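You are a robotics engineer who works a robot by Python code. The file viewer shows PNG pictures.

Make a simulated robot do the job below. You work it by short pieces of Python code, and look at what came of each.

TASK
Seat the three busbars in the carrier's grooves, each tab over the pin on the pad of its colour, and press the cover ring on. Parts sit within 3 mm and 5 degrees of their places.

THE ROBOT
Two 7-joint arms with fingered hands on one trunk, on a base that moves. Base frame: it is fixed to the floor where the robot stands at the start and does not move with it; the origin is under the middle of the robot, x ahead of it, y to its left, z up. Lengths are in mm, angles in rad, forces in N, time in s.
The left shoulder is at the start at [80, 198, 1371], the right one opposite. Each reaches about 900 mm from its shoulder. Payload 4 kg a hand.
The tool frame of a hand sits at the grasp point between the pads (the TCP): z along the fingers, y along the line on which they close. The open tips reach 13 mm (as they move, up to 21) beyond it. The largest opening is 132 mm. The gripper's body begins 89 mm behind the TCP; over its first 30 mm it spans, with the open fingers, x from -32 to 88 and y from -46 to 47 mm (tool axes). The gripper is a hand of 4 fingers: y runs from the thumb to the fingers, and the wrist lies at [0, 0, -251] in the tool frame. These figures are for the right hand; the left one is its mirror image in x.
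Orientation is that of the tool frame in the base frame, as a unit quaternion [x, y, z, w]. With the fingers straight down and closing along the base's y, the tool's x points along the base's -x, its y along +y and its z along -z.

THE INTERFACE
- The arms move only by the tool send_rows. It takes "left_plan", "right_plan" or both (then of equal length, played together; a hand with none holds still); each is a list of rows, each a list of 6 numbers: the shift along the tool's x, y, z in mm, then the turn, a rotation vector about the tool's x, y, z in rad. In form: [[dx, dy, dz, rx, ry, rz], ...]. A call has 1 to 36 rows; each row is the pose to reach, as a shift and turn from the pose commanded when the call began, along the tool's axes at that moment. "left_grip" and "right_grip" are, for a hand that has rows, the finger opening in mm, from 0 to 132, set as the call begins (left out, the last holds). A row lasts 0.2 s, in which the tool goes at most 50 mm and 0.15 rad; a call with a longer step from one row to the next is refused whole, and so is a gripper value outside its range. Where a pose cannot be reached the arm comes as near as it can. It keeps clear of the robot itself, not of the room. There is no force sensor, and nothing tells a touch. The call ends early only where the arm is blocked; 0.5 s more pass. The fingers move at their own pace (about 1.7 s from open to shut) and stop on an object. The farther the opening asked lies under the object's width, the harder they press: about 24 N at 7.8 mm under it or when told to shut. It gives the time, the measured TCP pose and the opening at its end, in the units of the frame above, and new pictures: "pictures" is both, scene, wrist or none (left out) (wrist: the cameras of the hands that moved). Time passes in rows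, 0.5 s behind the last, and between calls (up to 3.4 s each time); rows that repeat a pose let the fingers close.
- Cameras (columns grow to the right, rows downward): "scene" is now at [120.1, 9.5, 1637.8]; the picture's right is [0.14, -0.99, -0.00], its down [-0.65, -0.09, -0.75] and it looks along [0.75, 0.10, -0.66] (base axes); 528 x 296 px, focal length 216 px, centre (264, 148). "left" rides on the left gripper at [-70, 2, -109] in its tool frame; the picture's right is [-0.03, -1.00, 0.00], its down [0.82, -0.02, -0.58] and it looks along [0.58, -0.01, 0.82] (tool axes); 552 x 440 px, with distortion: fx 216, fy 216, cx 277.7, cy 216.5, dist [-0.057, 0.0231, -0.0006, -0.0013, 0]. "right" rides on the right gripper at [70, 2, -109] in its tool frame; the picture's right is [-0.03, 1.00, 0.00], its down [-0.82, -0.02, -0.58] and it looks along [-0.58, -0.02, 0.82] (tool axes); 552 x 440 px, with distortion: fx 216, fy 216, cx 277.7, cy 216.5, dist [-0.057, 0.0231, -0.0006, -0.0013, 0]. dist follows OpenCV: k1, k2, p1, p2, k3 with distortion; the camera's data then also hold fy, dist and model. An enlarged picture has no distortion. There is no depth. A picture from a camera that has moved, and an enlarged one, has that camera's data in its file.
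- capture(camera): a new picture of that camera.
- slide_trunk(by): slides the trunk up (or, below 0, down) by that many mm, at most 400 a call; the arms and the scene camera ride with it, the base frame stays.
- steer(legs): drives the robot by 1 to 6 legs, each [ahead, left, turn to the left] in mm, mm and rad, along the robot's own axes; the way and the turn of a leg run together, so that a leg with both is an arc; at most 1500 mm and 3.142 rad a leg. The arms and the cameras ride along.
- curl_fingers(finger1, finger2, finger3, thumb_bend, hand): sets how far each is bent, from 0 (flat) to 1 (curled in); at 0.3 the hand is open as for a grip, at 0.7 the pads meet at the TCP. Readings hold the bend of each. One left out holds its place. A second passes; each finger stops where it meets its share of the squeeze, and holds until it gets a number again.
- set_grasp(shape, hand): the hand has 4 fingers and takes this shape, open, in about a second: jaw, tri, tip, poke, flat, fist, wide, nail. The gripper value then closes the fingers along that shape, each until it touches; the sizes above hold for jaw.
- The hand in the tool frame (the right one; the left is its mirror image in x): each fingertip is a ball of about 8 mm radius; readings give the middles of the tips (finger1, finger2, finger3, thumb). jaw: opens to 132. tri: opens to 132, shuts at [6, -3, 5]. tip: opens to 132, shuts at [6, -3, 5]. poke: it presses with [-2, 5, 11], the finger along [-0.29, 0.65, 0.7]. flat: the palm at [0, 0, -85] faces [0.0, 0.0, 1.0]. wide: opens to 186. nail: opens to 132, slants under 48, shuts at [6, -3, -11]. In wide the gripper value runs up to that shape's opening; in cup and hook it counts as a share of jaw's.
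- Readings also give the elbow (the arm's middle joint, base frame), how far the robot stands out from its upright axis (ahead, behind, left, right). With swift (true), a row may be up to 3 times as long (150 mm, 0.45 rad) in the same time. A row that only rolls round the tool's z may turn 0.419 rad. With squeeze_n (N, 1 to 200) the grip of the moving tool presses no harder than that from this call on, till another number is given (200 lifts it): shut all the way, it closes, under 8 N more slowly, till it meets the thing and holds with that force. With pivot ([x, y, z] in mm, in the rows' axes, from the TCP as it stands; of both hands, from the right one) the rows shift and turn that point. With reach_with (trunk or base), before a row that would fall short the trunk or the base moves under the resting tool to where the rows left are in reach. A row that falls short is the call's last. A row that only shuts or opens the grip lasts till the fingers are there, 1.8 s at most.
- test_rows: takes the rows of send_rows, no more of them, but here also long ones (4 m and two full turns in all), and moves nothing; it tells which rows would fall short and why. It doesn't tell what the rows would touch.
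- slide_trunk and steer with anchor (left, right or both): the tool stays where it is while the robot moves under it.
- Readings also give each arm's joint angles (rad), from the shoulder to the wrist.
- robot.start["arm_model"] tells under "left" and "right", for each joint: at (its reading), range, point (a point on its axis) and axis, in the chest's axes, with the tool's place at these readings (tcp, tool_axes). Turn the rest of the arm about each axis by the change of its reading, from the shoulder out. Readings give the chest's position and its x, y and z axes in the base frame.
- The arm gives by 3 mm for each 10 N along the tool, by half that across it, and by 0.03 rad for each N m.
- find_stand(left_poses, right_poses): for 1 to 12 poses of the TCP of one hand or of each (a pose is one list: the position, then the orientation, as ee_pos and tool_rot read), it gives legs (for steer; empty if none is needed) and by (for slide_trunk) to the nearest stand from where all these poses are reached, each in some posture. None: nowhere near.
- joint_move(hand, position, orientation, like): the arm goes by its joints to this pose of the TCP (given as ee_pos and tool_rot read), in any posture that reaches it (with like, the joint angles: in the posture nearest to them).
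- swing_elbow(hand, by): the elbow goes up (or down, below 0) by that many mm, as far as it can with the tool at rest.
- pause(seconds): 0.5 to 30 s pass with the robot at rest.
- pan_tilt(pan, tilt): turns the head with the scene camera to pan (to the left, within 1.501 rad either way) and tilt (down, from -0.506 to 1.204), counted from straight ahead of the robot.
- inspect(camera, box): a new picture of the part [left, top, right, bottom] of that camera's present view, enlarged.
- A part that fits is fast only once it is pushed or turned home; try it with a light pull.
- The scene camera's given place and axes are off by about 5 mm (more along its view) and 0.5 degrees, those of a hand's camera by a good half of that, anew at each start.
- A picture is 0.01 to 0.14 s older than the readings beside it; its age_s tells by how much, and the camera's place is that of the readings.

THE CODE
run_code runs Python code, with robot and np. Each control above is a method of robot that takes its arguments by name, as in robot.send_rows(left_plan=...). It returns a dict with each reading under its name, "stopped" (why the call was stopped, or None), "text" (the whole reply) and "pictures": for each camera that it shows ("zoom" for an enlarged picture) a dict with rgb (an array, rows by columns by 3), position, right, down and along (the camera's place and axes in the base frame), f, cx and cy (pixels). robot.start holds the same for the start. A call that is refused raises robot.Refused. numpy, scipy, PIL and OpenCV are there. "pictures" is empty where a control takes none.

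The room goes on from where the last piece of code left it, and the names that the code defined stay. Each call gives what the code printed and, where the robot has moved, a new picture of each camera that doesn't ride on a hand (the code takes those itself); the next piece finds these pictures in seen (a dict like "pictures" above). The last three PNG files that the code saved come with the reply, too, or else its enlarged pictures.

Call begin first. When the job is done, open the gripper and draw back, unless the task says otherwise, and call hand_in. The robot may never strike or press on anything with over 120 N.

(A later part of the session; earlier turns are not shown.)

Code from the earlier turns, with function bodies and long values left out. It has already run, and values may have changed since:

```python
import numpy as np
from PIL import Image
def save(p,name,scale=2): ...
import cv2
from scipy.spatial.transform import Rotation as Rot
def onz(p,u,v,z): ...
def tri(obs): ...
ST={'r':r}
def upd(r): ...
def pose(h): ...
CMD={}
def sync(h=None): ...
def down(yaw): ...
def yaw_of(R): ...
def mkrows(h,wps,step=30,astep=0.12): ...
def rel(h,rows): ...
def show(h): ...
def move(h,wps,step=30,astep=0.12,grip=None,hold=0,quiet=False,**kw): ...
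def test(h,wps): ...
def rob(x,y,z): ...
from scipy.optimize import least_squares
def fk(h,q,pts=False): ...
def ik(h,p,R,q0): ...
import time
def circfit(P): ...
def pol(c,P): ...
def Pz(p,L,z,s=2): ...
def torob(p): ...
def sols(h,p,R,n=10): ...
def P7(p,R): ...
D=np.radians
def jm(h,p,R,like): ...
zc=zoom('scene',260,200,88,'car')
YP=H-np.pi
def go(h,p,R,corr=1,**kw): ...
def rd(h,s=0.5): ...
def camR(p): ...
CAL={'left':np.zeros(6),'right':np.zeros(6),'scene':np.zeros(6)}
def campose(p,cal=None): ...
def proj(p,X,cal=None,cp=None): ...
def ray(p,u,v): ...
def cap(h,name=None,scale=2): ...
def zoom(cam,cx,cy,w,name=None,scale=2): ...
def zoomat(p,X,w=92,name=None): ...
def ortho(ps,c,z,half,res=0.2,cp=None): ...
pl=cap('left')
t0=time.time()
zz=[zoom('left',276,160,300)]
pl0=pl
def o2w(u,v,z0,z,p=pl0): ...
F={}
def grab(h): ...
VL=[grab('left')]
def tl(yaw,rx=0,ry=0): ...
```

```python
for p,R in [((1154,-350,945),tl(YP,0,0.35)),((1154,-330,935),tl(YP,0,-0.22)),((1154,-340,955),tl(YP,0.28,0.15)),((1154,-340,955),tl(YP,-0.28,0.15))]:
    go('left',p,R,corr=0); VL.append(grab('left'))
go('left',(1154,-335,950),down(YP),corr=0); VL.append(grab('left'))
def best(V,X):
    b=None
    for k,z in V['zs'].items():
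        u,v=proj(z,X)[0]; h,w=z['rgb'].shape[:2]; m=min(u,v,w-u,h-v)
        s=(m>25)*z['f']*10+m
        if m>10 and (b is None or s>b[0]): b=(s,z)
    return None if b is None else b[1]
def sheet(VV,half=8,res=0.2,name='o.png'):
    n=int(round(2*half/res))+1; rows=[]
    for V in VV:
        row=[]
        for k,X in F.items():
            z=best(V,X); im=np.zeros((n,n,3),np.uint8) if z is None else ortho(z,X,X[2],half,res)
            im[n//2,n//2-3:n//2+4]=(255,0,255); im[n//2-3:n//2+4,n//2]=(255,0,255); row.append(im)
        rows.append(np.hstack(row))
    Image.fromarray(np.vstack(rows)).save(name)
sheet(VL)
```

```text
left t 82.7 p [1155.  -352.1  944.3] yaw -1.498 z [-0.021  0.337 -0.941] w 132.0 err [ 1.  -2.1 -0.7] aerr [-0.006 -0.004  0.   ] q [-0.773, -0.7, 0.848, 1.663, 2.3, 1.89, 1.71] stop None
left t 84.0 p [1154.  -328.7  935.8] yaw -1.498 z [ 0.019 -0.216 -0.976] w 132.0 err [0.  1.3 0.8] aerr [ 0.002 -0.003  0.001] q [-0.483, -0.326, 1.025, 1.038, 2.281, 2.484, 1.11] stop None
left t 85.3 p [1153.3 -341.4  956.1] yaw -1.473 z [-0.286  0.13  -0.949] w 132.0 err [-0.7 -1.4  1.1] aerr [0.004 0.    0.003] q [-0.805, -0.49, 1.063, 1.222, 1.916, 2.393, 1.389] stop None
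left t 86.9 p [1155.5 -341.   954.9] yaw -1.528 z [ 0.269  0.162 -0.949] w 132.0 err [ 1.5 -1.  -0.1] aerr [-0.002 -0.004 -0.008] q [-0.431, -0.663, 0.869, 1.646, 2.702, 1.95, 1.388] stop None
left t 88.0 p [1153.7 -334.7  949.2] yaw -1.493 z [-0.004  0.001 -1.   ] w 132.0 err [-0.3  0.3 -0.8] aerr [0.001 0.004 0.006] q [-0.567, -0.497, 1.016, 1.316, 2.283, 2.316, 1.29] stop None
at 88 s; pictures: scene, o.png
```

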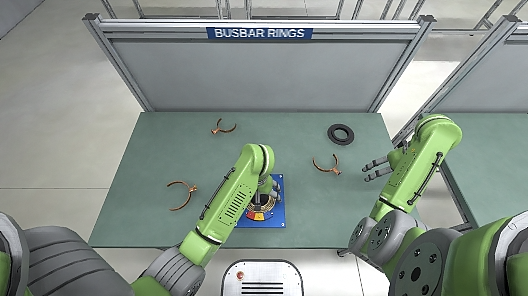

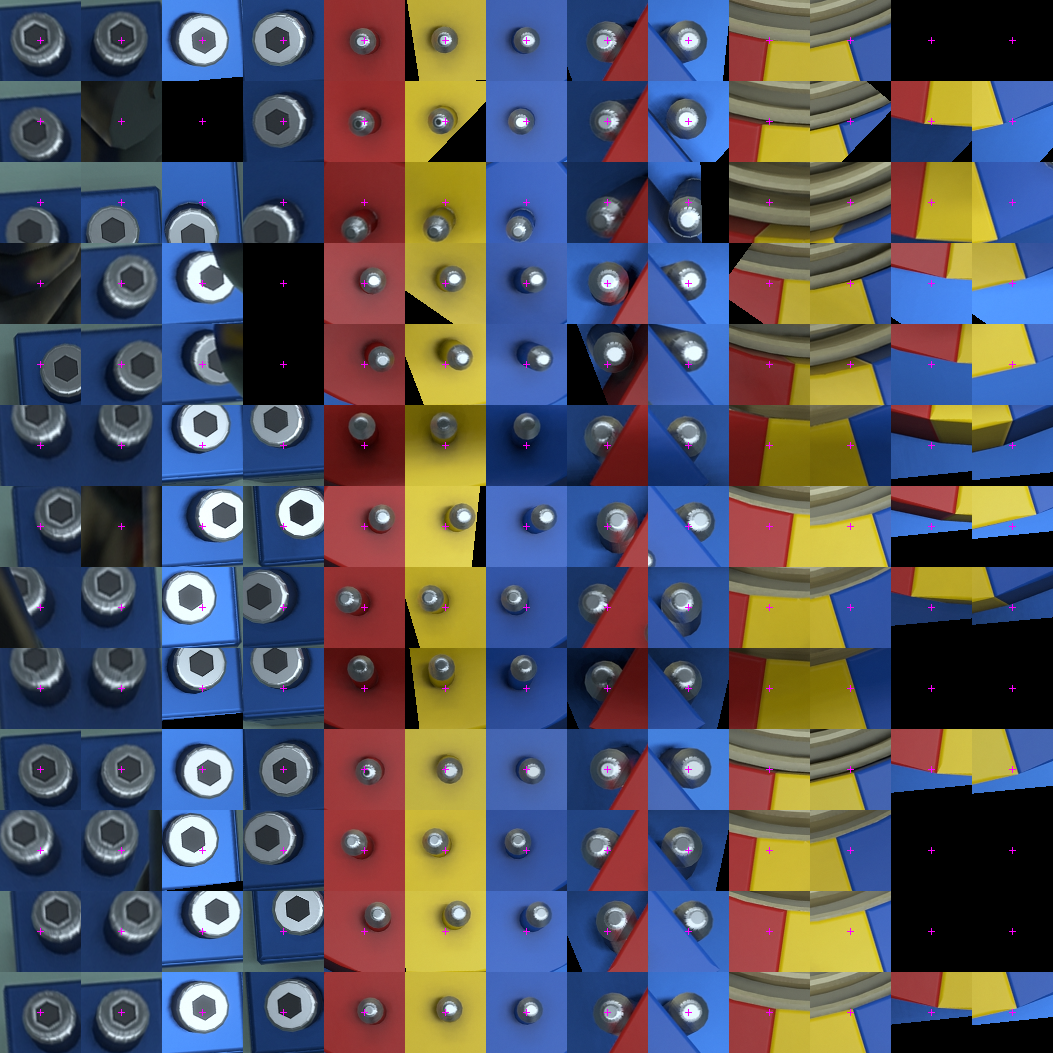

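```python
def grads(im,s=1.0):
    g=cv2.GaussianBlur(im.astype(np.float32).mean(2),(0,0),s); gx=cv2.Sobel(g,cv2.CV_32F,1,0)/8; gy=cv2.Sobel(g,cv2.CV_32F,0,1)/8
    m=np.sqrt(gx**2+gy**2); return gx/(m+2.0),gy/(m+2.0)
def peak(S):
    j,i=np.unravel_index(np.argmax(S),S.shape); di=dj=0
    if 0<i<S.shape[1]-1 and 0<j<S.shape[0]-1:
        di=0.5*(S[j,i-1]-S[j,i+1])/(S[j,i-1]-2*S[j,i]+S[j,i+1]); dj=0.5*(S[j-1,i]-S[j+1,i])/(S[j-1,i]-2*S[j,i]+S[j+1,i])
    return i+di,j+dj,S[j,i]
def dethex(z,X,srch,res=0.1,ang=0.07):
    half=srch+4; im=ortho(z,X,X[2],half,res); gx,gy=grads(im,1.5); k=40; g=np.arange(-k,k+1)*res; x,y=np.meshgrid(g,g)
    A=np.arange(6)*np.pi/3-ang; Dd=np.array([x*np.cos(a)+y*np.sin(a) for a in A]); i=Dd.argmax(0); d=Dd.max(0)
    bs=None
    for ap in (2.05,2.2,2.35):
        w=np.exp(-((d-ap)/0.15)**2); w/=w.sum()
        S=cv2.matchTemplate(gx,(w*np.cos(A[i])).astype(np.float32),cv2.TM_CCORR)+cv2.matchTemplate(gy,(w*np.sin(A[i])).astype(np.float32),cv2.TM_CCORR)
        u,v,s=peak(S)
        if bs is None or s>bs[2]: bs=(u,v,s,ap)
    u,v,s,ap=bs
    return X+np.array([u*res-srch,-(v*res-srch),0]),s
def chrom(im):
    f=im.astype(np.float32)+8; return (f/f.sum(2,keepdims=True)).astype(np.float32)
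def dettpl(z,X,T,srch,res=0.1):
    th=(T.shape[0]-1)/2*res; im=ortho(z,X,X[2],srch+th,res)
    S=cv2.matchTemplate(chrom(im),chrom(T),cv2.TM_CCOEFF_NORMED); u,v,s=peak(S)
    return X+np.array([u*res-srch,-(v*res-srch),0]),s
TPL={k:ortho(best(VL[0],F[k]),F[k],F[k][2],2.5,0.1) for k in ('c0','c1')}
def detect(VV,srch,keys):
    obs=[]
    for i,V in enumerate(VV):
        for k in keys:
            X=F[k]; z=best(V,X)
            if z is None: continue
            if k[0]=='s': Y,s=dethex(z,X,srch); ok=s>0.45
            else: Y,s=dettpl(z,X,TPL[k],srch); ok=s>0.93
            if ok: obs.append((i,k,z,proj(z,Y)[0],s))
    return obs
def BA(obs,h,nv,fixF=False,sp=0.6,sa=0.0015):
    keys=sorted({o[1] for o in obs}); x0=np.r_[CAL[h],np.concatenate([F[k] for k in keys]),np.zeros(6*nv)]
    def f(x):
        cal=x[:6]; Xs={k:x[6+3*j:9+3*j] for j,k in enumerate(keys)}; dv=x[6+3*len(keys):].reshape(nv,6); e=[]
        for i,k,z,uv,s in obs: e.append((proj(z,Xs[k],cal+dv[i])[0]-uv)/z['f']*1240/1.0)
        return np.r_[np.concatenate(e),(dv/np.r_[[sp]*3,[sa]*3]).ravel(),cal[:3]/4,cal[3:]/0.008]
    s=least_squares(f,x0,loss='soft_l1',f_scale=2,x_scale='jac',max_nfev=40); x=s.x
    CAL[h]=x[:6].copy()
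    for j,k in enumerate(keys): F[k]=x[6+3*j:9+3*j].copy()
    e=s.fun[:2*len(obs)].reshape(-1,2); C=np.linalg.inv(s.jac.T@s.jac)
    print('cal',CAL[h].round(4),'sd',np.sqrt(np.diag(C))[:6].round(4),'n',len(obs),'med px',np.median(np.linalg.norm(e,axis=1)).round(2),'max',np.linalg.norm(e,axis=1).max().round(1))
    for k in keys: print(k,F[k].round(2))
    return x[6+3*len(keys):].reshape(nv,6),e
obs=detect(VL,9,['s0','s1','s2','s3','c0','c1'])
print([(o[0],o[1],round(float(o[4]),2)) for o in obs])
dv,e=BA(obs,'left',len(VL)); print(dv.round(3))
```

```text
[(0, 's0', 0.85), (0, 's1', 0.84), (0, 's2', 0.92), (0, 's3', 0.9), (0, 'c0', 1.0), (0, 'c1', 1.0), (1, 's0', 0.8), (1, 's3', 0.83), (1, 'c0', 0.95), (1, 'c1', 0.99), (2, 's0', 0.78), (2, 's1', 0.86), (2, 's2', 0.9), (2, 's3', 0.74), (2, 'c1', 0.94), (3, 's1', 0.84), (3, 's2', 0.77), (3, 'c0', 0.99), (3, 'c1', 0.99), (4, 's0', 0.82), (4, 's1', 0.83), (4, 's2', 0.46), (5, 's0', 0.84), (5, 's1', 0.84), (5, 's2', 0.93), (5, 's3', 0.89), (5, 'c0', 0.95), (5, 'c1', 0.97), (6, 's0', 0.85), (6, 's2', 0.93), (6, 's3', 0.93), (6, 'c0', 0.99), (6, 'c1', 1.0), (7, 's0', 0.49), (7, 's1', 0.86), (7, 's2', 0.92), (7, 's3', 0.84), (7, 'c0', 0.99), (7, 'c1', 0.99), (8, 's0', 0.81), (8, 's1', 0.81), (8, 's2', 0.92), (8, 's3', 0.88), (8, 'c0', 0.95), (8, 'c1', 0.97), (9, 's0', 0.83), (9, 's1', 0.85), (9, 's2', 0.92), (9, 's3', 0.88), (9, 'c0', 0.96), (9, 'c1', 0.98), (10, 's0', 0.84), (10, 's1', 0.85), (10, 's2', 0.92), (10, 's3', 0.87), (10, 'c0', 0.99), (10, 'c1', 1.0), (11, 's0', 0.85), (11, 's1', 0.85), (11, 's2', 0.92), (11, 's3', 0.92), (11, 'c0', 0.99), (11, 'c1', 0.99), (12, 's0', 0.85), (12, 's1', 0.86), (12, 's2', 0.91), (12, 's3', 0.91), (12, 'c0', 0.99), (12, 'c1', 1.0)]
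cal [-4.073e-01  1.578e+00  6.235e-01 -2.000e-04 -4.500e-03 -3.000e-04] sd [0.4796 0.7784 1.3639 0.0015 0.0021 0.0025] n 69 med px 0.34 max 1.1
c0 [1147.22 -381.23  890.58]
c1 [1173.84 -379.24  890.56]
s0 [1063.68 -232.77  876.44]
s1 [1233.44 -219.9   876.61]
s2 [1247.84 -409.6   876.48]
s3 [1078.11 -422.51  876.51]
[[ 8.100e-02 -1.700e-02  2.740e-01 -1.000e-03 -1.000e-03  0.000e+00]
 [ 5.330e-01 -4.720e-01 -8.600e-01  1.000e-03 -1.000e-03  2.000e-03]
 [-7.280e-01 -1.031e+00  5.130e-01  0.000e+00 -0.000e+00 -2.000e-03]
 [ 1.280e-01  5.070e-01  6.630e-01 -1.000e-03 -0.000e+00  1.000e-03]
 [-7.440e-01  2.910e-01 -1.089e+00 -0.000e+00 -1.000e-03  0.000e+00]
 [-4.070e-01 -1.290e-01  6.460e-01 -0.000e+00  1.000e-03 -2.000e-03]
 [ 4.370e-01  2.330e-01 -8.000e-02  0.000e+00 -0.000e+00 -1.000e-03]
 [ 5.500e-02 -2.060e-01  9.370e-01  1.000e-03  1.000e-03  1.000e-03]
 [-8.160e-01  7.520e-01 -4.430e-01 -1.000e-03  0.000e+00 -1.000e-03]
 [ 5.510e-01 -8.070e-01  1.170e-01  0.000e+00  0.000e+00  0.000e+00]
 [-2.260e-01  2.660e-01  7.680e-01  0.000e+00 -0.000e+00 -0.000e+00]
 [ 4.000e-01 -3.630e-01 -1.012e+00  1.000e-03  1.000e-03 -0.000e+00]
 [ 5.310e-01  9.540e-01 -6.950e-01  0.000e+00  0.000e+00  1.000e-03]]
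at 88 s; pictures: none, as the robot has not moved
```

```python
for V,d in zip(VL,dv):
    cp=campose(V['p'],CAL['left']+d); V['p']['fix']=cp
    for z in V['zs'].values(): z['fix']=cp
ex=(F['s1']-F['s0']+F['s2']-F['s3']); CA=np.arctan2(ex[1],ex[0]); print('angle',np.degrees(CA))
def gray(p,s=0.7):
    k='g%.1f'%s
    if k not in p: p[k]=cv2.GaussianBlur(p['rgb'].astype(np.float32),(0,0),s)
    return p[k]
def samp(p,P,cp=None,s=0.7):
    sh=P.shape[:-1]; uv=proj(p,P.reshape(-1,3),cp=cp).astype(np.float32); h,w=p['rgb'].shape[:2]
    n=len(uv); m=(-n)%1000; uv2=np.r_[uv,np.zeros((m,2),np.float32)].reshape(-1,1000,2)
    val=cv2.remap(gray(p,s),uv2[...,0],uv2[...,1],cv2.INTER_LINEAR).reshape(-1,3)[:n]
    ok=(uv[:,0]>1)&(uv[:,0]<w-2)&(uv[:,1]>1)&(uv[:,1]<h-2)
    return val.reshape(sh+(3,)),ok.reshape(sh)
def cyl(c,r,th,z):
    r,th,z=np.broadcast_arrays(r,th,z); return np.stack([c[0]+r*np.cos(th),c[1]+r*np.sin(th),z],-1)
def edge(ps,c,r,z,th,d=0.2):
    tot=0;n=0
    for p in ps:
        a,ok=samp(p,cyl(c,r-d,th,z)); b,_=samp(p,cyl(c,r+d,th,z)); g=np.linalg.norm(a-b,axis=-1)
        tot=tot+(np.tanh(g/30)*ok).sum(-1); n=n+ok.sum(-1)
    return tot/np.maximum(n,1)
WS=[V['zs']['W'] for V in VL]
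th=np.linspace(0,2*np.pi,90,endpoint=False)
from scipy.optimize import minimize
c0=o2w(537,517,875,888)[:2]; print(c0)
im=ortho([VL[12]['p'],WS[12]],(1155,-320),888,100,0.2); Image.fromarray(im).save('o.png')
im=ortho([VL[0]['p'],WS[0]],(1155,-320),900,100,0.2); Image.fromarray(im).save('o2.png')
```

```text
angle 4.342785825992777
[1155.31639388 -324.73446428]
at 88 s; pictures: o.png, o2.png
```

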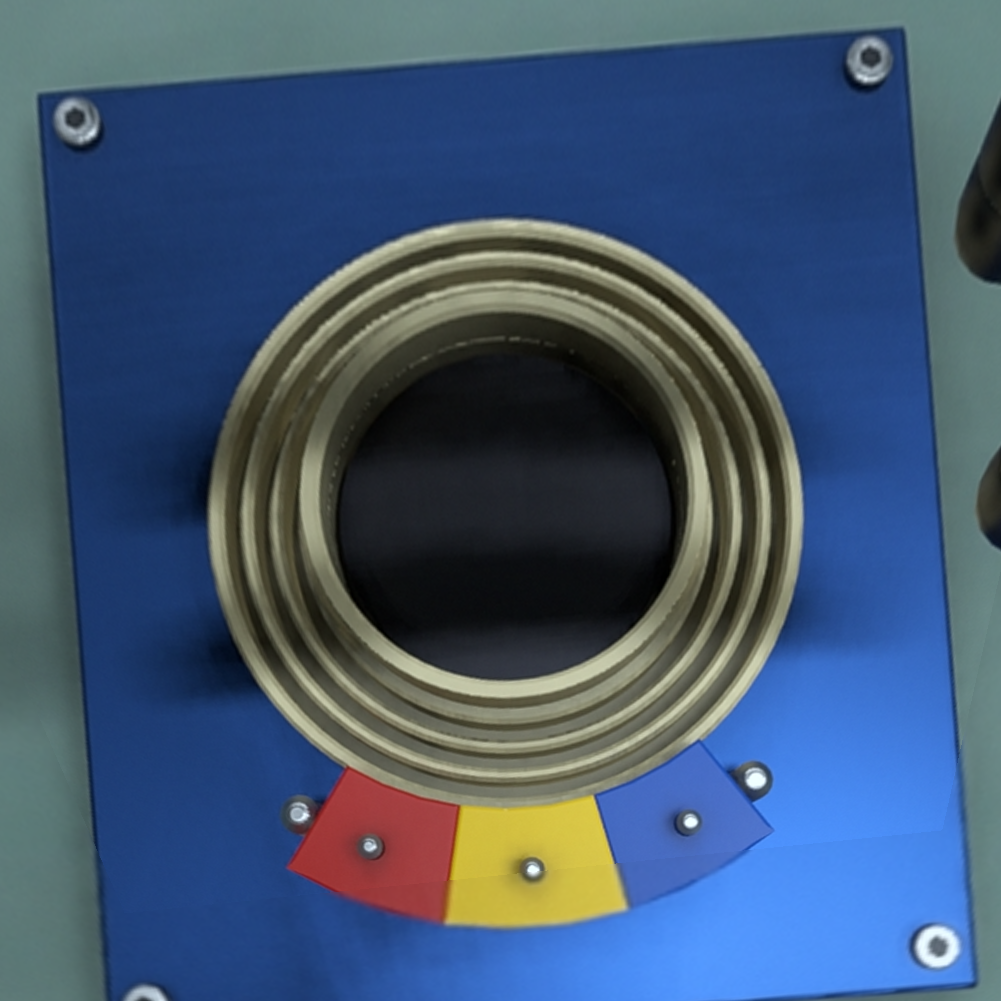

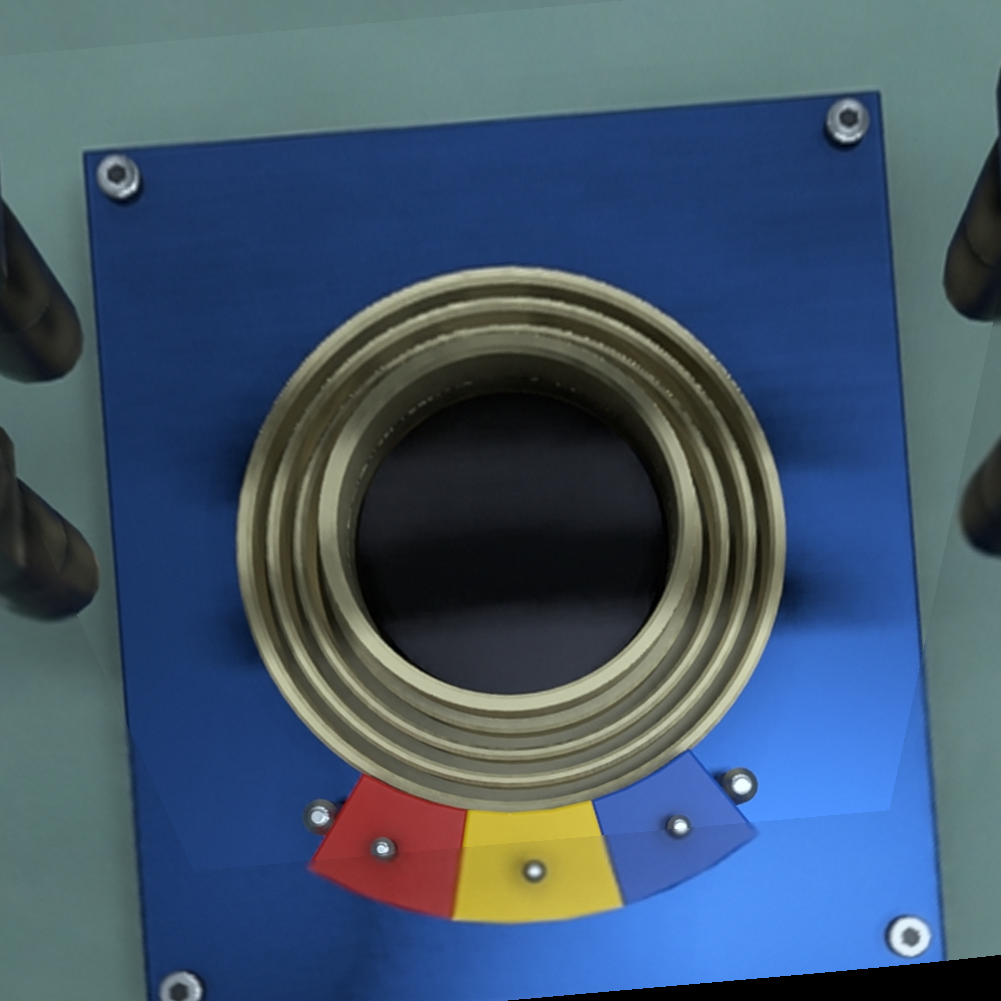

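```python
import matplotlib
```

```text
Traceback (most recent call last):
  File "code25", line 2, in <module>
    import matplotlib
ModuleNotFoundError: No module named 'matplotlib'
at 88 s; pictures: none, as the robot has not moved
```

```python
CC=np.mean([F[k] for k in ('s0','s1','s2','s3')],0)[:2]; print(CC)
def rzmap(ps,c,rr,zz,th,name,sc=5,d=0.15):
    M=np.array([edge(ps,c,rr[:,None],z,th[None,:],d) for z in zz])
    im=np.clip((M-M.min())/(M.max()-M.min()),0,1)[::-1]
    im=cv2.applyColorMap((im*255).astype(np.uint8),cv2.COLORMAP_TURBO)[...,::-1]
    dr=rr[1]-rr[0]; dz=zz[1]-zz[0]; k=sc*5
    im=np.ascontiguousarray(cv2.resize(im,(int(len(rr)*dr*k),int(len(zz)*dz*k)),interpolation=cv2.INTER_CUBIC))
    for r_ in range(int(np.ceil(rr[0]/2))*2,int(rr[-1])+1,2):
        x=int((r_-rr[0]+dr/2)*k); cv2.line(im,(x,0),(x,8),(255,255,255),1); cv2.putText(im,str(r_),(x-10,22),0,0.45,(255,255,255),1)
    for z_ in range(int(np.ceil(zz[0]/2))*2,int(zz[-1])+1,2):
        y=int((zz[-1]-z_+dz/2)*k); cv2.line(im,(0,y),(8,y),(255,255,255),1); cv2.putText(im,str(z_),(10,y+4),0,0.45,(255,255,255),1)
    Image.fromarray(im).save(name)
    from scipy.ndimage import maximum_filter
    pk=np.argwhere((M==maximum_filter(M,size=(9,7)))&(M>M.mean()))
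    print(sorted([(round(float(M[j,i]),2),round(float(rr[i]),1),round(float(zz[j]),1)) for j,i in pk],reverse=True)[:20])
    return M
M=rzmap(WS,CC,np.arange(28,64,0.1),np.arange(868,905,0.25),th,'o.png')
# pins
for k,r0 in (('pr',0.9),('py',0.9),('pb',0.9)):
    a=CA-np.pi/2+D(dict(pr=-25.7,py=0,pb=25.7)[k]); X=np.r_[CC+71.5*np.array([np.cos(a),np.sin(a)]),897]; F[k]=X
for k in ('qa','qb','c2','c3'): F.pop(k)
sheet(VL,half=5,res=0.125,name='o2.png')
```

```text
[1155.76957249 -321.19451467]
[(0.88, 36.0, 892.2), (0.8, 53.7, 884.5), (0.77, 57.7, 883.2), (0.74, 39.5, 893.2), (0.73, 61.1, 883.5), (0.73, 54.4, 883.5), (0.72, 51.7, 883.2), (0.71, 48.5, 883.2), (0.7, 60.2, 884.8), (0.67, 52.6, 886.0), (0.66, 47.7, 884.8), (0.66, 46.5, 884.2), (0.65, 46.7, 886.0), (0.53, 58.4, 886.8), (0.52, 53.5, 880.8), (0.5, 53.8, 889.0), (0.5, 53.2, 891.2), (0.5, 53.2, 889.8), (0.49, 58.6, 884.2), (0.49, 57.4, 878.8)]
at 88 s; pictures: o.png, o2.png
```

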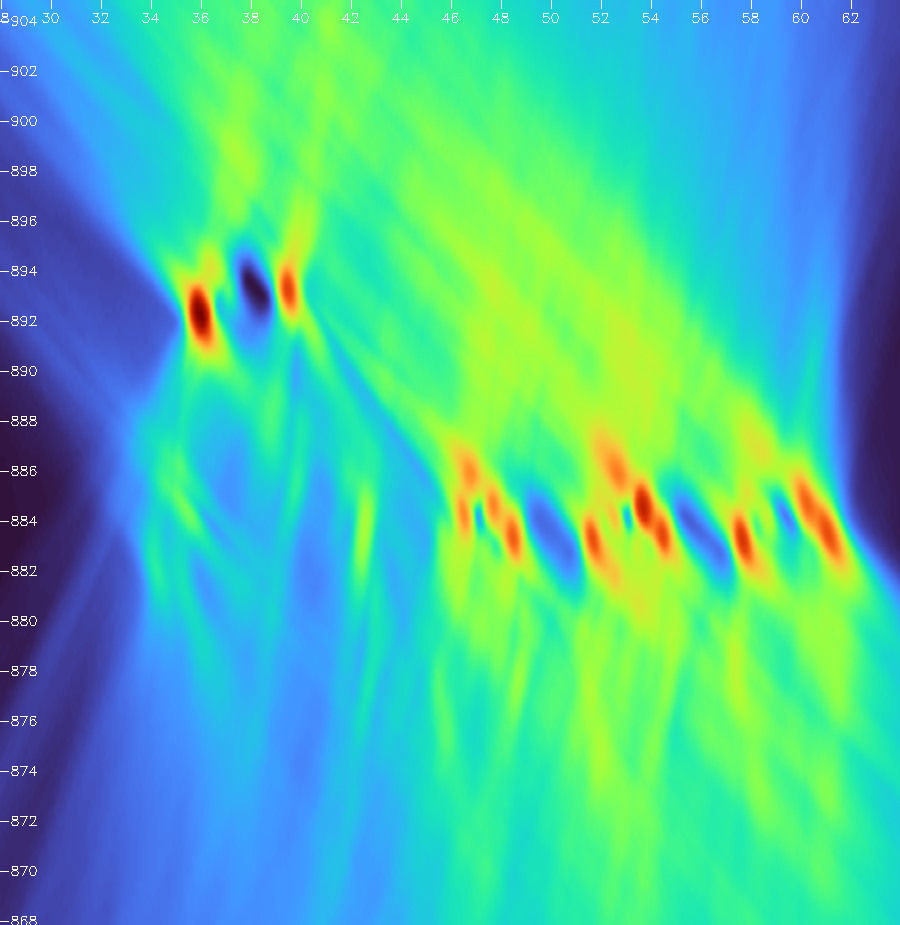

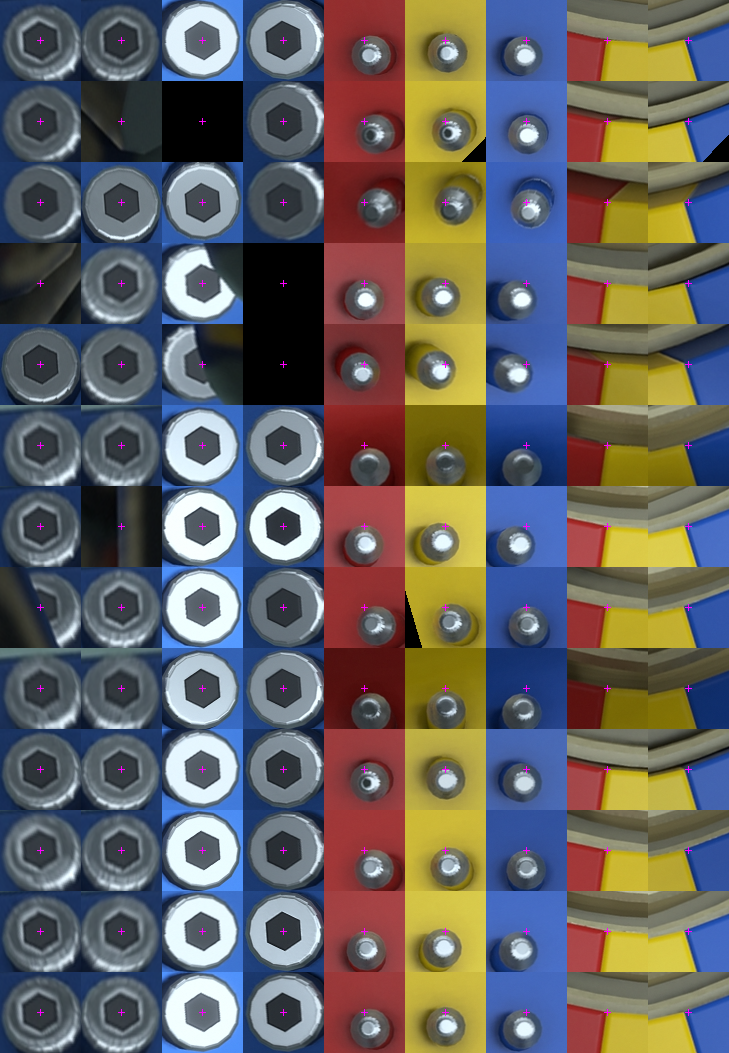

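```python
zc['cam']='scene'
print(Pz(zc,[(278,8),(779,10),(805,587),(237,585)],876.5),[F[k].round(1) for k in('s0','s1','s2','s3')])
zy=zoom('scene',183,196,88,'y')
go('left',(1000,-330,960),down(D(-35)),corr=0)
go('left',(830,-330,930),down(D(23.4)),corr=0)
pl=cap('left'); zw=zoom('left',276,140,300,'z1')
Image.fromarray(ortho([pl,zw],(835,-325),878,100,0.2)).save('o.png')
```

```text
[array([1059.24756465, -229.40538917,  876.5       ]), array([1228.86569447, -217.55211562,  876.5       ]), array([1242.74054215, -406.56869388,  876.5       ]), array([1072.81210296, -418.62031985,  876.5       ])] [array([1063.7, -232.8,  876.4]), array([1233.4, -219.9,  876.6]), array([1247.8, -409.6,  876.5]), array([1078.1, -422.5,  876.5])]
left t 90.6 p [1000.1 -329.4  959.3] yaw -0.609 z [ 0.001 -0.003 -1.   ] w 132.0 err [ 0.1  0.6 -0.7] aerr [-0.003 -0.001  0.002] q [-0.094, -0.592, 0.983, 1.492, 2.224, 2.412, 1.634] stop None
left t 93.2 p [ 826.5 -329.3  930.9] yaw 0.405 z [-0.005  0.003 -1.   ] w 132.0 err [-3.5  0.7  0.9] aerr [ 0.003  0.005 -0.004] q [0.426, -0.365, 0.784, 1.419, 2.293, 2.313, 2.199] stop None
at 93 s; pictures: scene, y.png, z1.png, o.png
```

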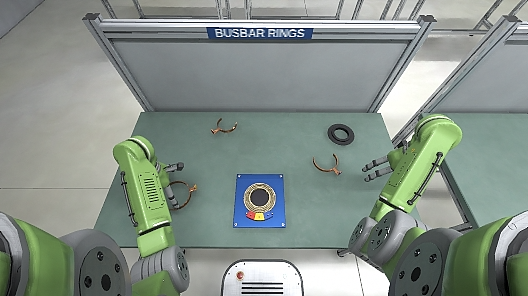

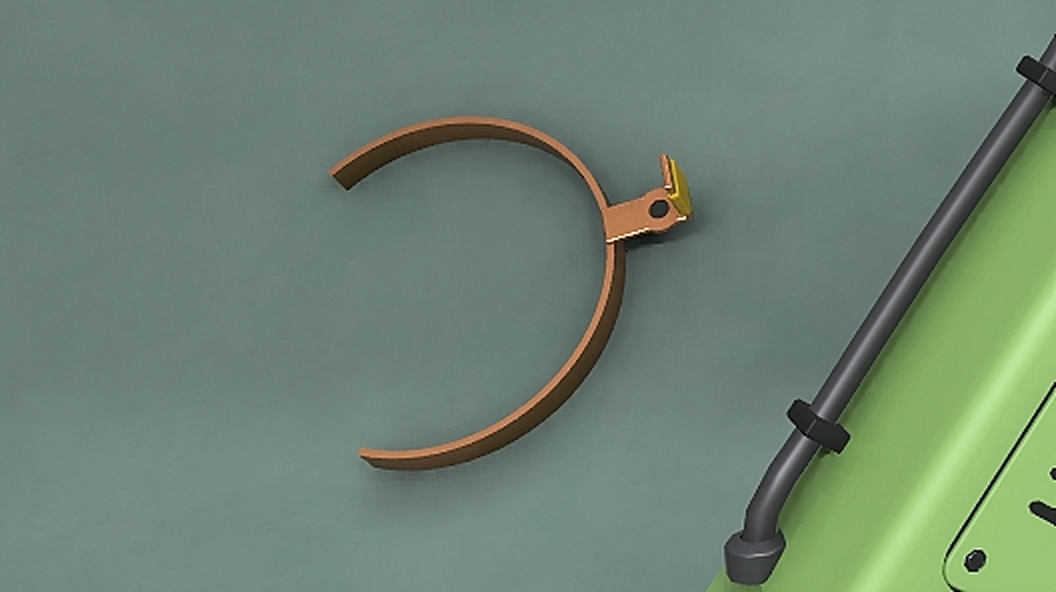

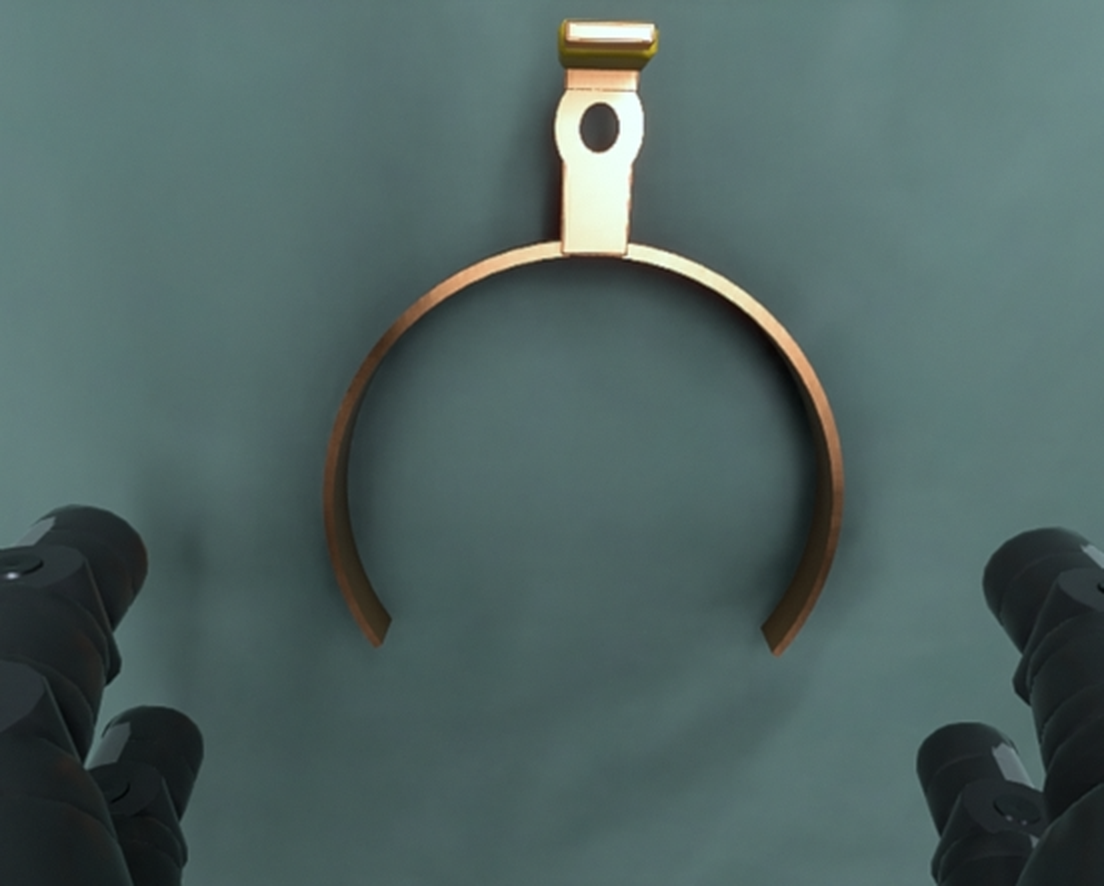

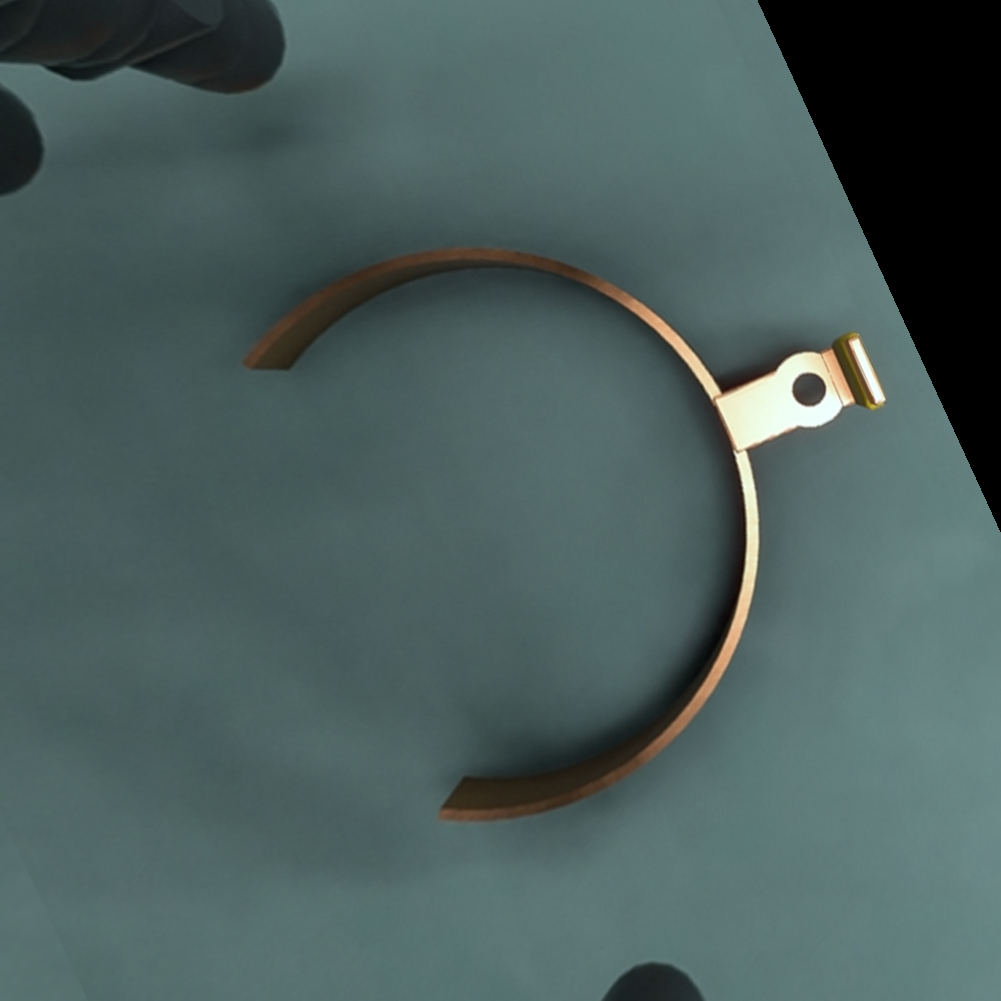

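```python
YV=[zw]
c=np.array([830.,-318]); ya=D(24.5); e1=np.array([np.cos(ya),np.sin(ya)]); e2=np.array([-e1[1],e1[0]])
for d,R in [(45*e1,tl(ya,0,0.2)),(20*e1+40*e2,tl(ya)),(20*e1-40*e2,tl(ya)),(5*e1,tl(ya))]:
    go('left',np.r_[c+d,935],R,corr=0); p=cap('left'); YV.append(zoomat(p,np.r_[c+25*e1,878],240))
th=ya+np.linspace(-D(117),D(117),80); th=th[np.abs(th-ya)>0.15]
def sc(x,p,ds):
    return -sum(edge([p],x[:2],r_,x[2],th,ds) for r_ in (56-1.2,56+1.2))
for p in YV:
    x=np.r_[c,878]; b=None
    for dx in np.arange(-3,3.1,1):
      for dy in np.arange(-3,3.1,1):
        for dz in np.arange(-4,4.1,1):
            s=sc(x+[dx,dy,dz],p,0.6)
            if b is None or s<b[0]: b=(s,x+[dx,dy,dz])
    s=minimize(sc,b[1],args=(p,0.3),method='Nelder-Mead',options=dict(initial_simplex=b[1]+np.r_[np.zeros((1,3)),np.eye(3)*0.5],xatol=0.02)); print(s.x.round(2),s.fun)
    p['fit']=s.x
m=np.mean([p['fit'] for p in YV],0); print(m)
for p in YV:
    o,R=campose(p); p['fix']=(o+m-p['fit'],R)
M=rzmap(YV,m[:2],np.arange(50,62,0.1),np.arange(856,886,0.25),th,'o.png')
save(YV[1],'z1.png')
```

```text
left t 94.2 p [ 872.1 -297.9  935.7] yaw 0.427 z [-0.18 -0.08 -0.98] w 132.0 err [1.2 1.4 0.7] aerr [ 0.002 -0.001 -0.   ] q [0.138, -0.307, 0.782, 1.354, 2.049, 2.372, 2.414] stop None
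left t 95.3 p [ 830.6 -276.2  933.5] yaw 0.425 z [ 0.004 -0.001 -1.   ] w 132.0 err [-1.  -2.9 -1.5] aerr [-0.001 -0.004 -0.002] q [0.354, -0.171, 0.716, 1.285, 2.295, 2.316, 2.292] stop None
left t 96.4 p [ 866.  -346.4  936.9] yaw 0.427 z [ 0.003  0.003 -1.   ] w 132.0 err [ 1.2 -0.3  1.9] aerr [ 0.003 -0.003 -0.   ] q [0.344, -0.494, 0.836, 1.506, 2.274, 2.344, 2.283] stop None
left t 97.3 p [ 834.8 -313.1  933.8] yaw 0.427 z [-0.003 -0.005 -1.   ] w 132.0 err [ 0.3  2.8 -1.2] aerr [-0.005  0.003 -0.   ] q [0.379, -0.335, 0.803, 1.37, 2.278, 2.327, 2.257] stop None
[ 828.18 -321.95  881.48] -0.45465540241550756
[ 832.98 -321.01  878.75] -0.37029329506126607
[ 825.37 -334.78  857.43] -0.720889864741145
[ 835.5  -328.46  885.26] -0.6354586111532675
[ 828.93 -322.05  881.28] -0.44359388866940064
[ 830.19262245 -325.65058235  876.84249401]
[(0.17, 59.8, 885.8), (0.17, 54.8, 877.0), (0.15, 57.3, 872.8), (0.13, 61.9, 884.2), (0.13, 61.6, 880.2), (0.13, 58.2, 885.8), (0.13, 58.0, 868.2), (0.13, 57.4, 863.8), (0.13, 57.1, 861.8), (0.13, 56.5, 880.8), (0.12, 56.4, 859.0), (0.12, 55.2, 885.8), (0.12, 50.5, 862.5), (0.12, 50.0, 864.0), (0.11, 60.2, 872.0), (0.11, 60.1, 870.5), (0.11, 55.9, 856.0), (0.11, 53.3, 885.2), (0.11, 52.4, 882.2), (0.11, 50.5, 875.5)]
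at 97 s; pictures: scene, o.png, z1.png
```

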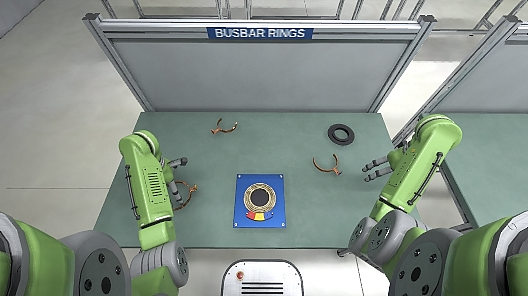

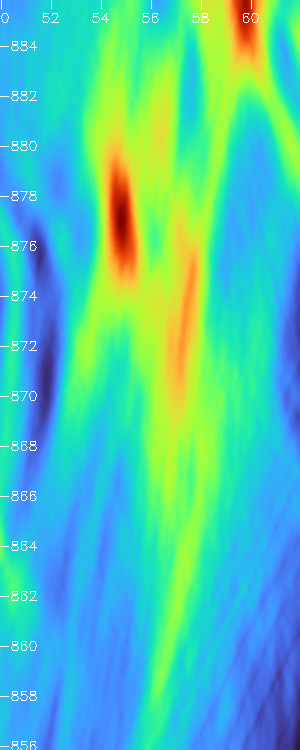

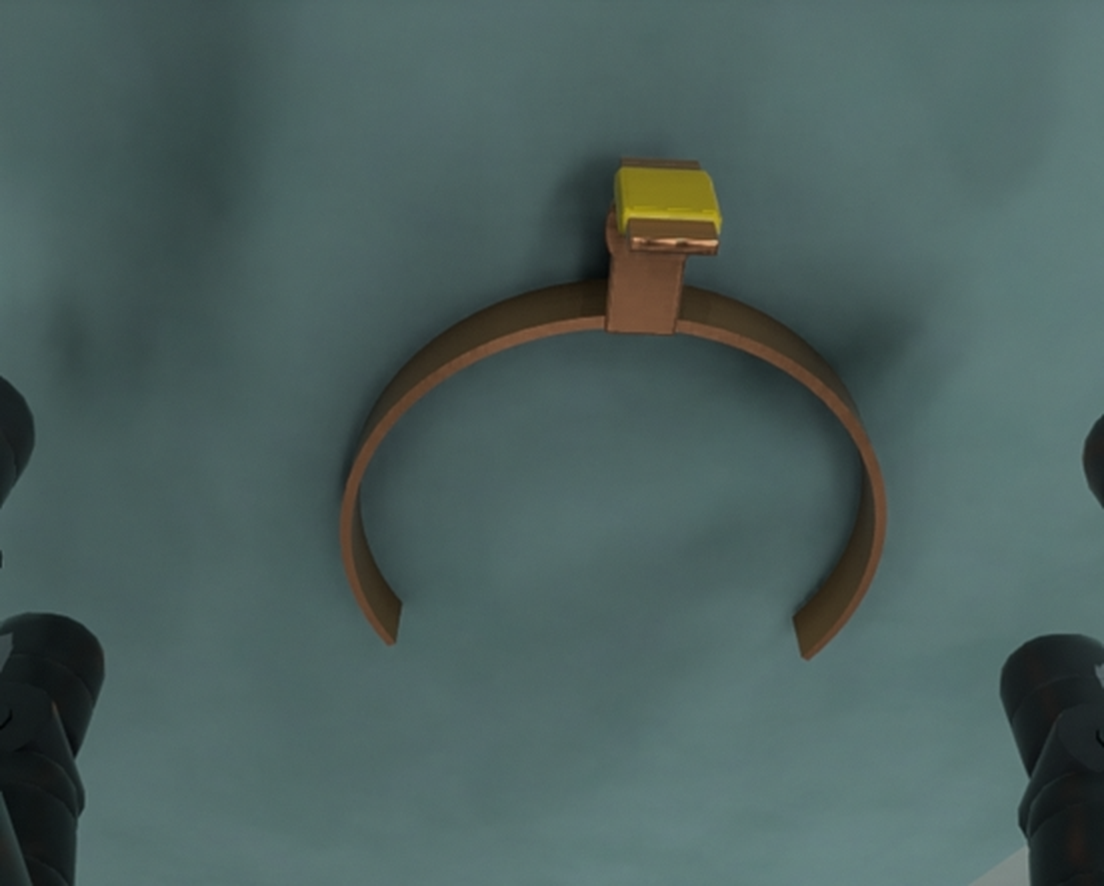

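```python
for p in YV: p.pop('fix')
c=np.array([830.,-332])
def fit3(p,x,fun,rng_=3,zr=4):
    b=None
    for dx in np.arange(-rng_,rng_+.1,1):
      for dy in np.arange(-rng_,rng_+.1,1):
        for dz in np.arange(-zr,zr+.1,2):
            s=fun(x+[dx,dy,dz],p,0.6)
            if b is None or s<b[0]: b=(s,x+[dx,dy,dz])
    s=minimize(fun,b[1],args=(p,0.3),method='Nelder-Mead',options=dict(initial_simplex=b[1]+np.r_[np.zeros((1,3)),np.eye(3)*0.5],xatol=0.02)); print(s.x.round(2),round(s.fun,2))
    return s.x
for p in YV: p['fit']=fit3(p,np.r_[c,878],sc)
m=np.mean([p['fit'] for p in YV],0); print(m)
for p in YV:
    o,R=campose(p); p['fix']=(o+m-p['fit'],R)
M=rzmap(YV,m[:2],np.arange(50,62,0.1),np.arange(856,886,0.25),th,'o.png')
def overlay(p,curves,name,scale=2,cp=None):
    im=np.array(Image.fromarray(p['rgb']).resize((p['rgb'].shape[1]*scale,p['rgb'].shape[0]*scale),Image.LANCZOS))
    for C,col in curves:
        uv=(proj(p,C,cp=cp)+.5)*scale-.5
        for u,v in uv:
            if abs(u)<5000 and abs(v)<5000: cv2.circle(im,(int(round(u*8)),int(round(v*8))),8,col,-1,cv2.LINE_AA,3)
    Image.fromarray(im).save(name)
overlay(YV[2],[(cyl(m,54.8,th,m[2]),(255,0,0)),(cyl(m,57.2,th,m[2]),(255,0,0)),(cyl(m,54.8,th,m[2]-14),(0,255,255)),(cyl(m,57.2,th,m[2]-14),(0,255,0))],'z1.png')
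```

```text
[ 829.42 -331.76  878.65] -1.49
[ 831.31 -332.22  876.97] -1.38
[ 830.86 -331.35  877.15] -1.38
[ 831.86 -331.67  877.65] -1.33
[ 830.15 -332.18  877.48] -1.58
[ 830.72154291 -331.83663275  877.57965184]
[(0.54, 54.9, 877.5), (0.5, 57.1, 877.5), (0.28, 57.1, 864.0), (0.27, 56.5, 860.8), (0.27, 54.6, 865.2)]
at 97 s; pictures: o.png, z1.png
```

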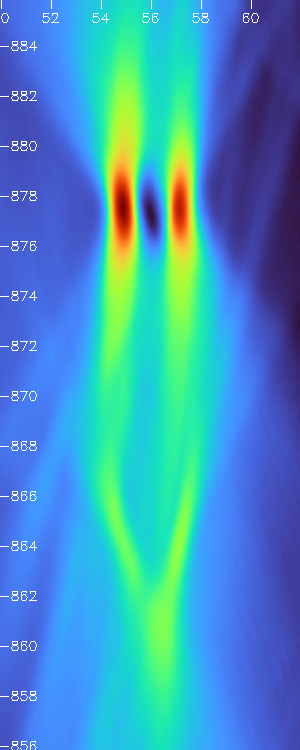

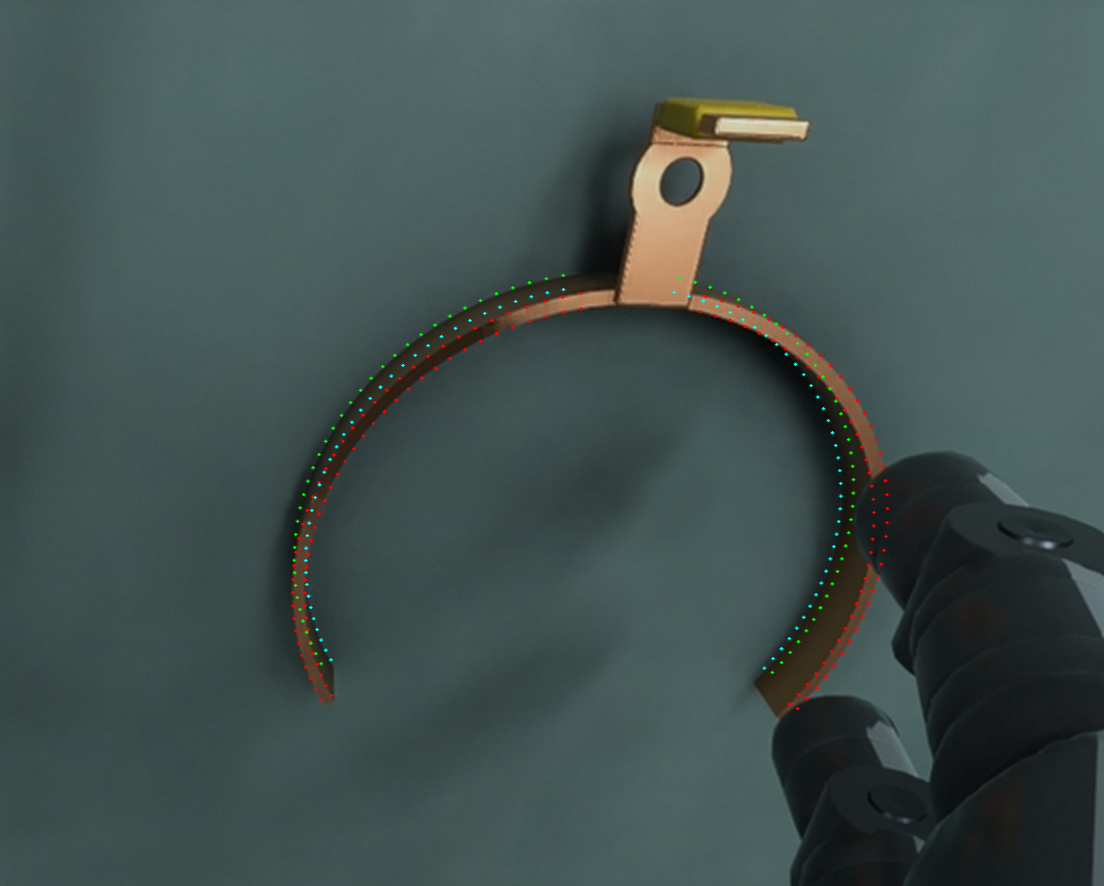

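```python
Ym=m.copy()
def grip(h,w,n=1,**kw):
    r=upd(robot.send_rows(**{h+'_plan':[[0]*6]*n,h+'_grip':w},**kw))
    print('grip',w,'->',r[h+'_gripper_width'],r[h+'_fingertips'],r[h+'_bend'],'p',r[h+'_ee_pos'],r['stopped']); return r
for w in (120,108,96,84,124): grip('left',w)
# tab direction from hole
im=ortho(YV[4],Ym[:2]+73*e1,Ym[2]+2,15,0.05); Image.fromarray(im).save('o.png'); print(Ym[:2]+73*e1)
zoom('scene',180,185,88,'z1');
```

```text
grip 120 -> 115.3 [[-18.4, 65.3, 5.8], [17.7, 65.0, 5.8], [17.9, -64.6, 6.6], [-18.3, -67.5, 6.2]] [0.35, 0.35, 0.35, 0.35] p [835.2, -313.1, 933.8] None
grip 108 -> 104.2 [[-18.2, 60.2, 5.9], [18.0, 59.6, 5.8], [18.5, -60.7, 6.1], [-18.8, -61.5, 5.6]] [0.38, 0.38, 0.38, 0.39] p [835.2, -313.1, 933.9] None
grip 96 -> 90.9 [[-18.0, 54.8, 5.1], [18.0, 55.3, 5.0], [18.5, -54.9, 4.9], [-18.6, -56.3, 4.3]] [0.42, 0.42, 0.42, 0.43] p [835.2, -313.1, 933.9] None
grip 84 -> 80.4 [[-18.1, 48.8, 5.4], [17.9, 47.7, 6.5], [18.6, -47.8, 5.0], [-17.2, -48.9, 6.2]] [0.46, 0.46, 0.46, 0.46] p [835.2, -313.1, 933.9] None
grip 124 -> 125.4 [[-18.1, 70.8, 6.0], [17.9, 70.2, 5.7], [17.9, -70.5, 6.2], [-17.6, -69.7, 6.5]] [0.32, 0.32, 0.32, 0.32] p [835.2, -313.1, 933.9] None
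[ 897.14871569 -301.56402603]
at 103 s; pictures: scene, o.png, z1.png
```

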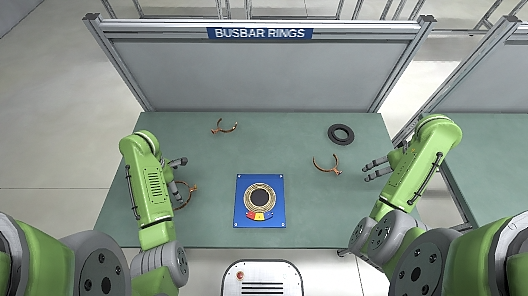

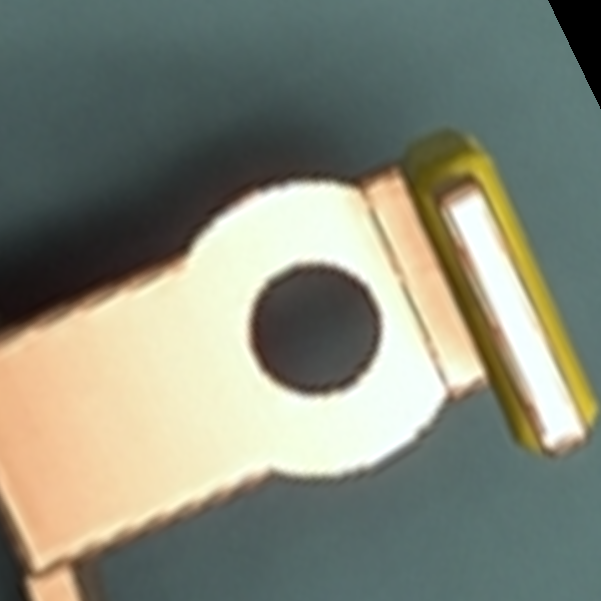

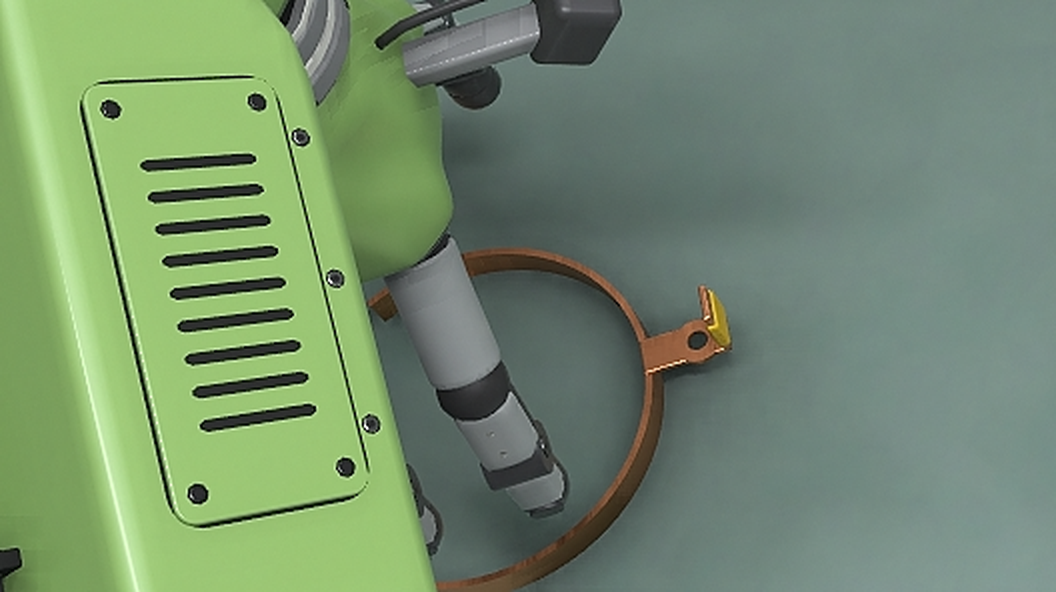

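```python
ya=D(23.2)
def tips(h):
    p,R=pose(h); return p+R.apply(np.array(ST['r'][h+'_fingertips']))
def ballcurves(p,T,rad=8,col=(255,255,0)):
    o,R=campose(p); out=[]
    for t in T:
        d=(t-o)/np.linalg.norm(t-o); a=np.cross(d,[1,0.3,0]); a/=np.linalg.norm(a); b=np.cross(d,a); s=np.linspace(0,6.28,40)[:,None]
        out.append((t+rad*(np.cos(s)*a+np.sin(s)*b),col))
    return out
def nudge(h,d=(0,0,0),rv=(0,0,0),**kw):
    p,R=CMD[h]; kw.setdefault('step',10); return move(h,[(p+np.array(d,float),Rot.from_rotvec(rv)*R)],**kw)
go('left',np.r_[Ym[:2],900],down(ya),corr=0,grip=130,step=15)
pl=cap('left'); zw=zoom('left',276,160,340)
th=ya+np.linspace(-D(117),D(117),80); th=th[np.abs(th-ya)>0.15]
x=fit3(zw,Ym,sc,2,2)
overlay(zw,[(cyl(x,54.9,th,x[2]),(255,0,0)),(cyl(x,57.1,th,x[2]),(255,0,0))]+ballcurves(zw,tips('left')),'z1.png')
p,R=pose('left'); print('in tool',R.inv().apply(x-p))
```

```text
left t 104.0 p [ 831.  -332.2  899.4] yaw 0.411 z [ 0.005  0.003 -1.   ] w 131.6 err [ 0.3 -0.4 -0.6] aerr [ 0.003 -0.005  0.006] q [0.424, -0.349, 0.707, 1.396, 2.381, 2.185, 2.288] stop None
[ 830.64 -332.66  877.55] -1.46
in tool [ 0.65573697 -0.2962367  21.84981751]
at 104 s; pictures: scene, z1.png
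```

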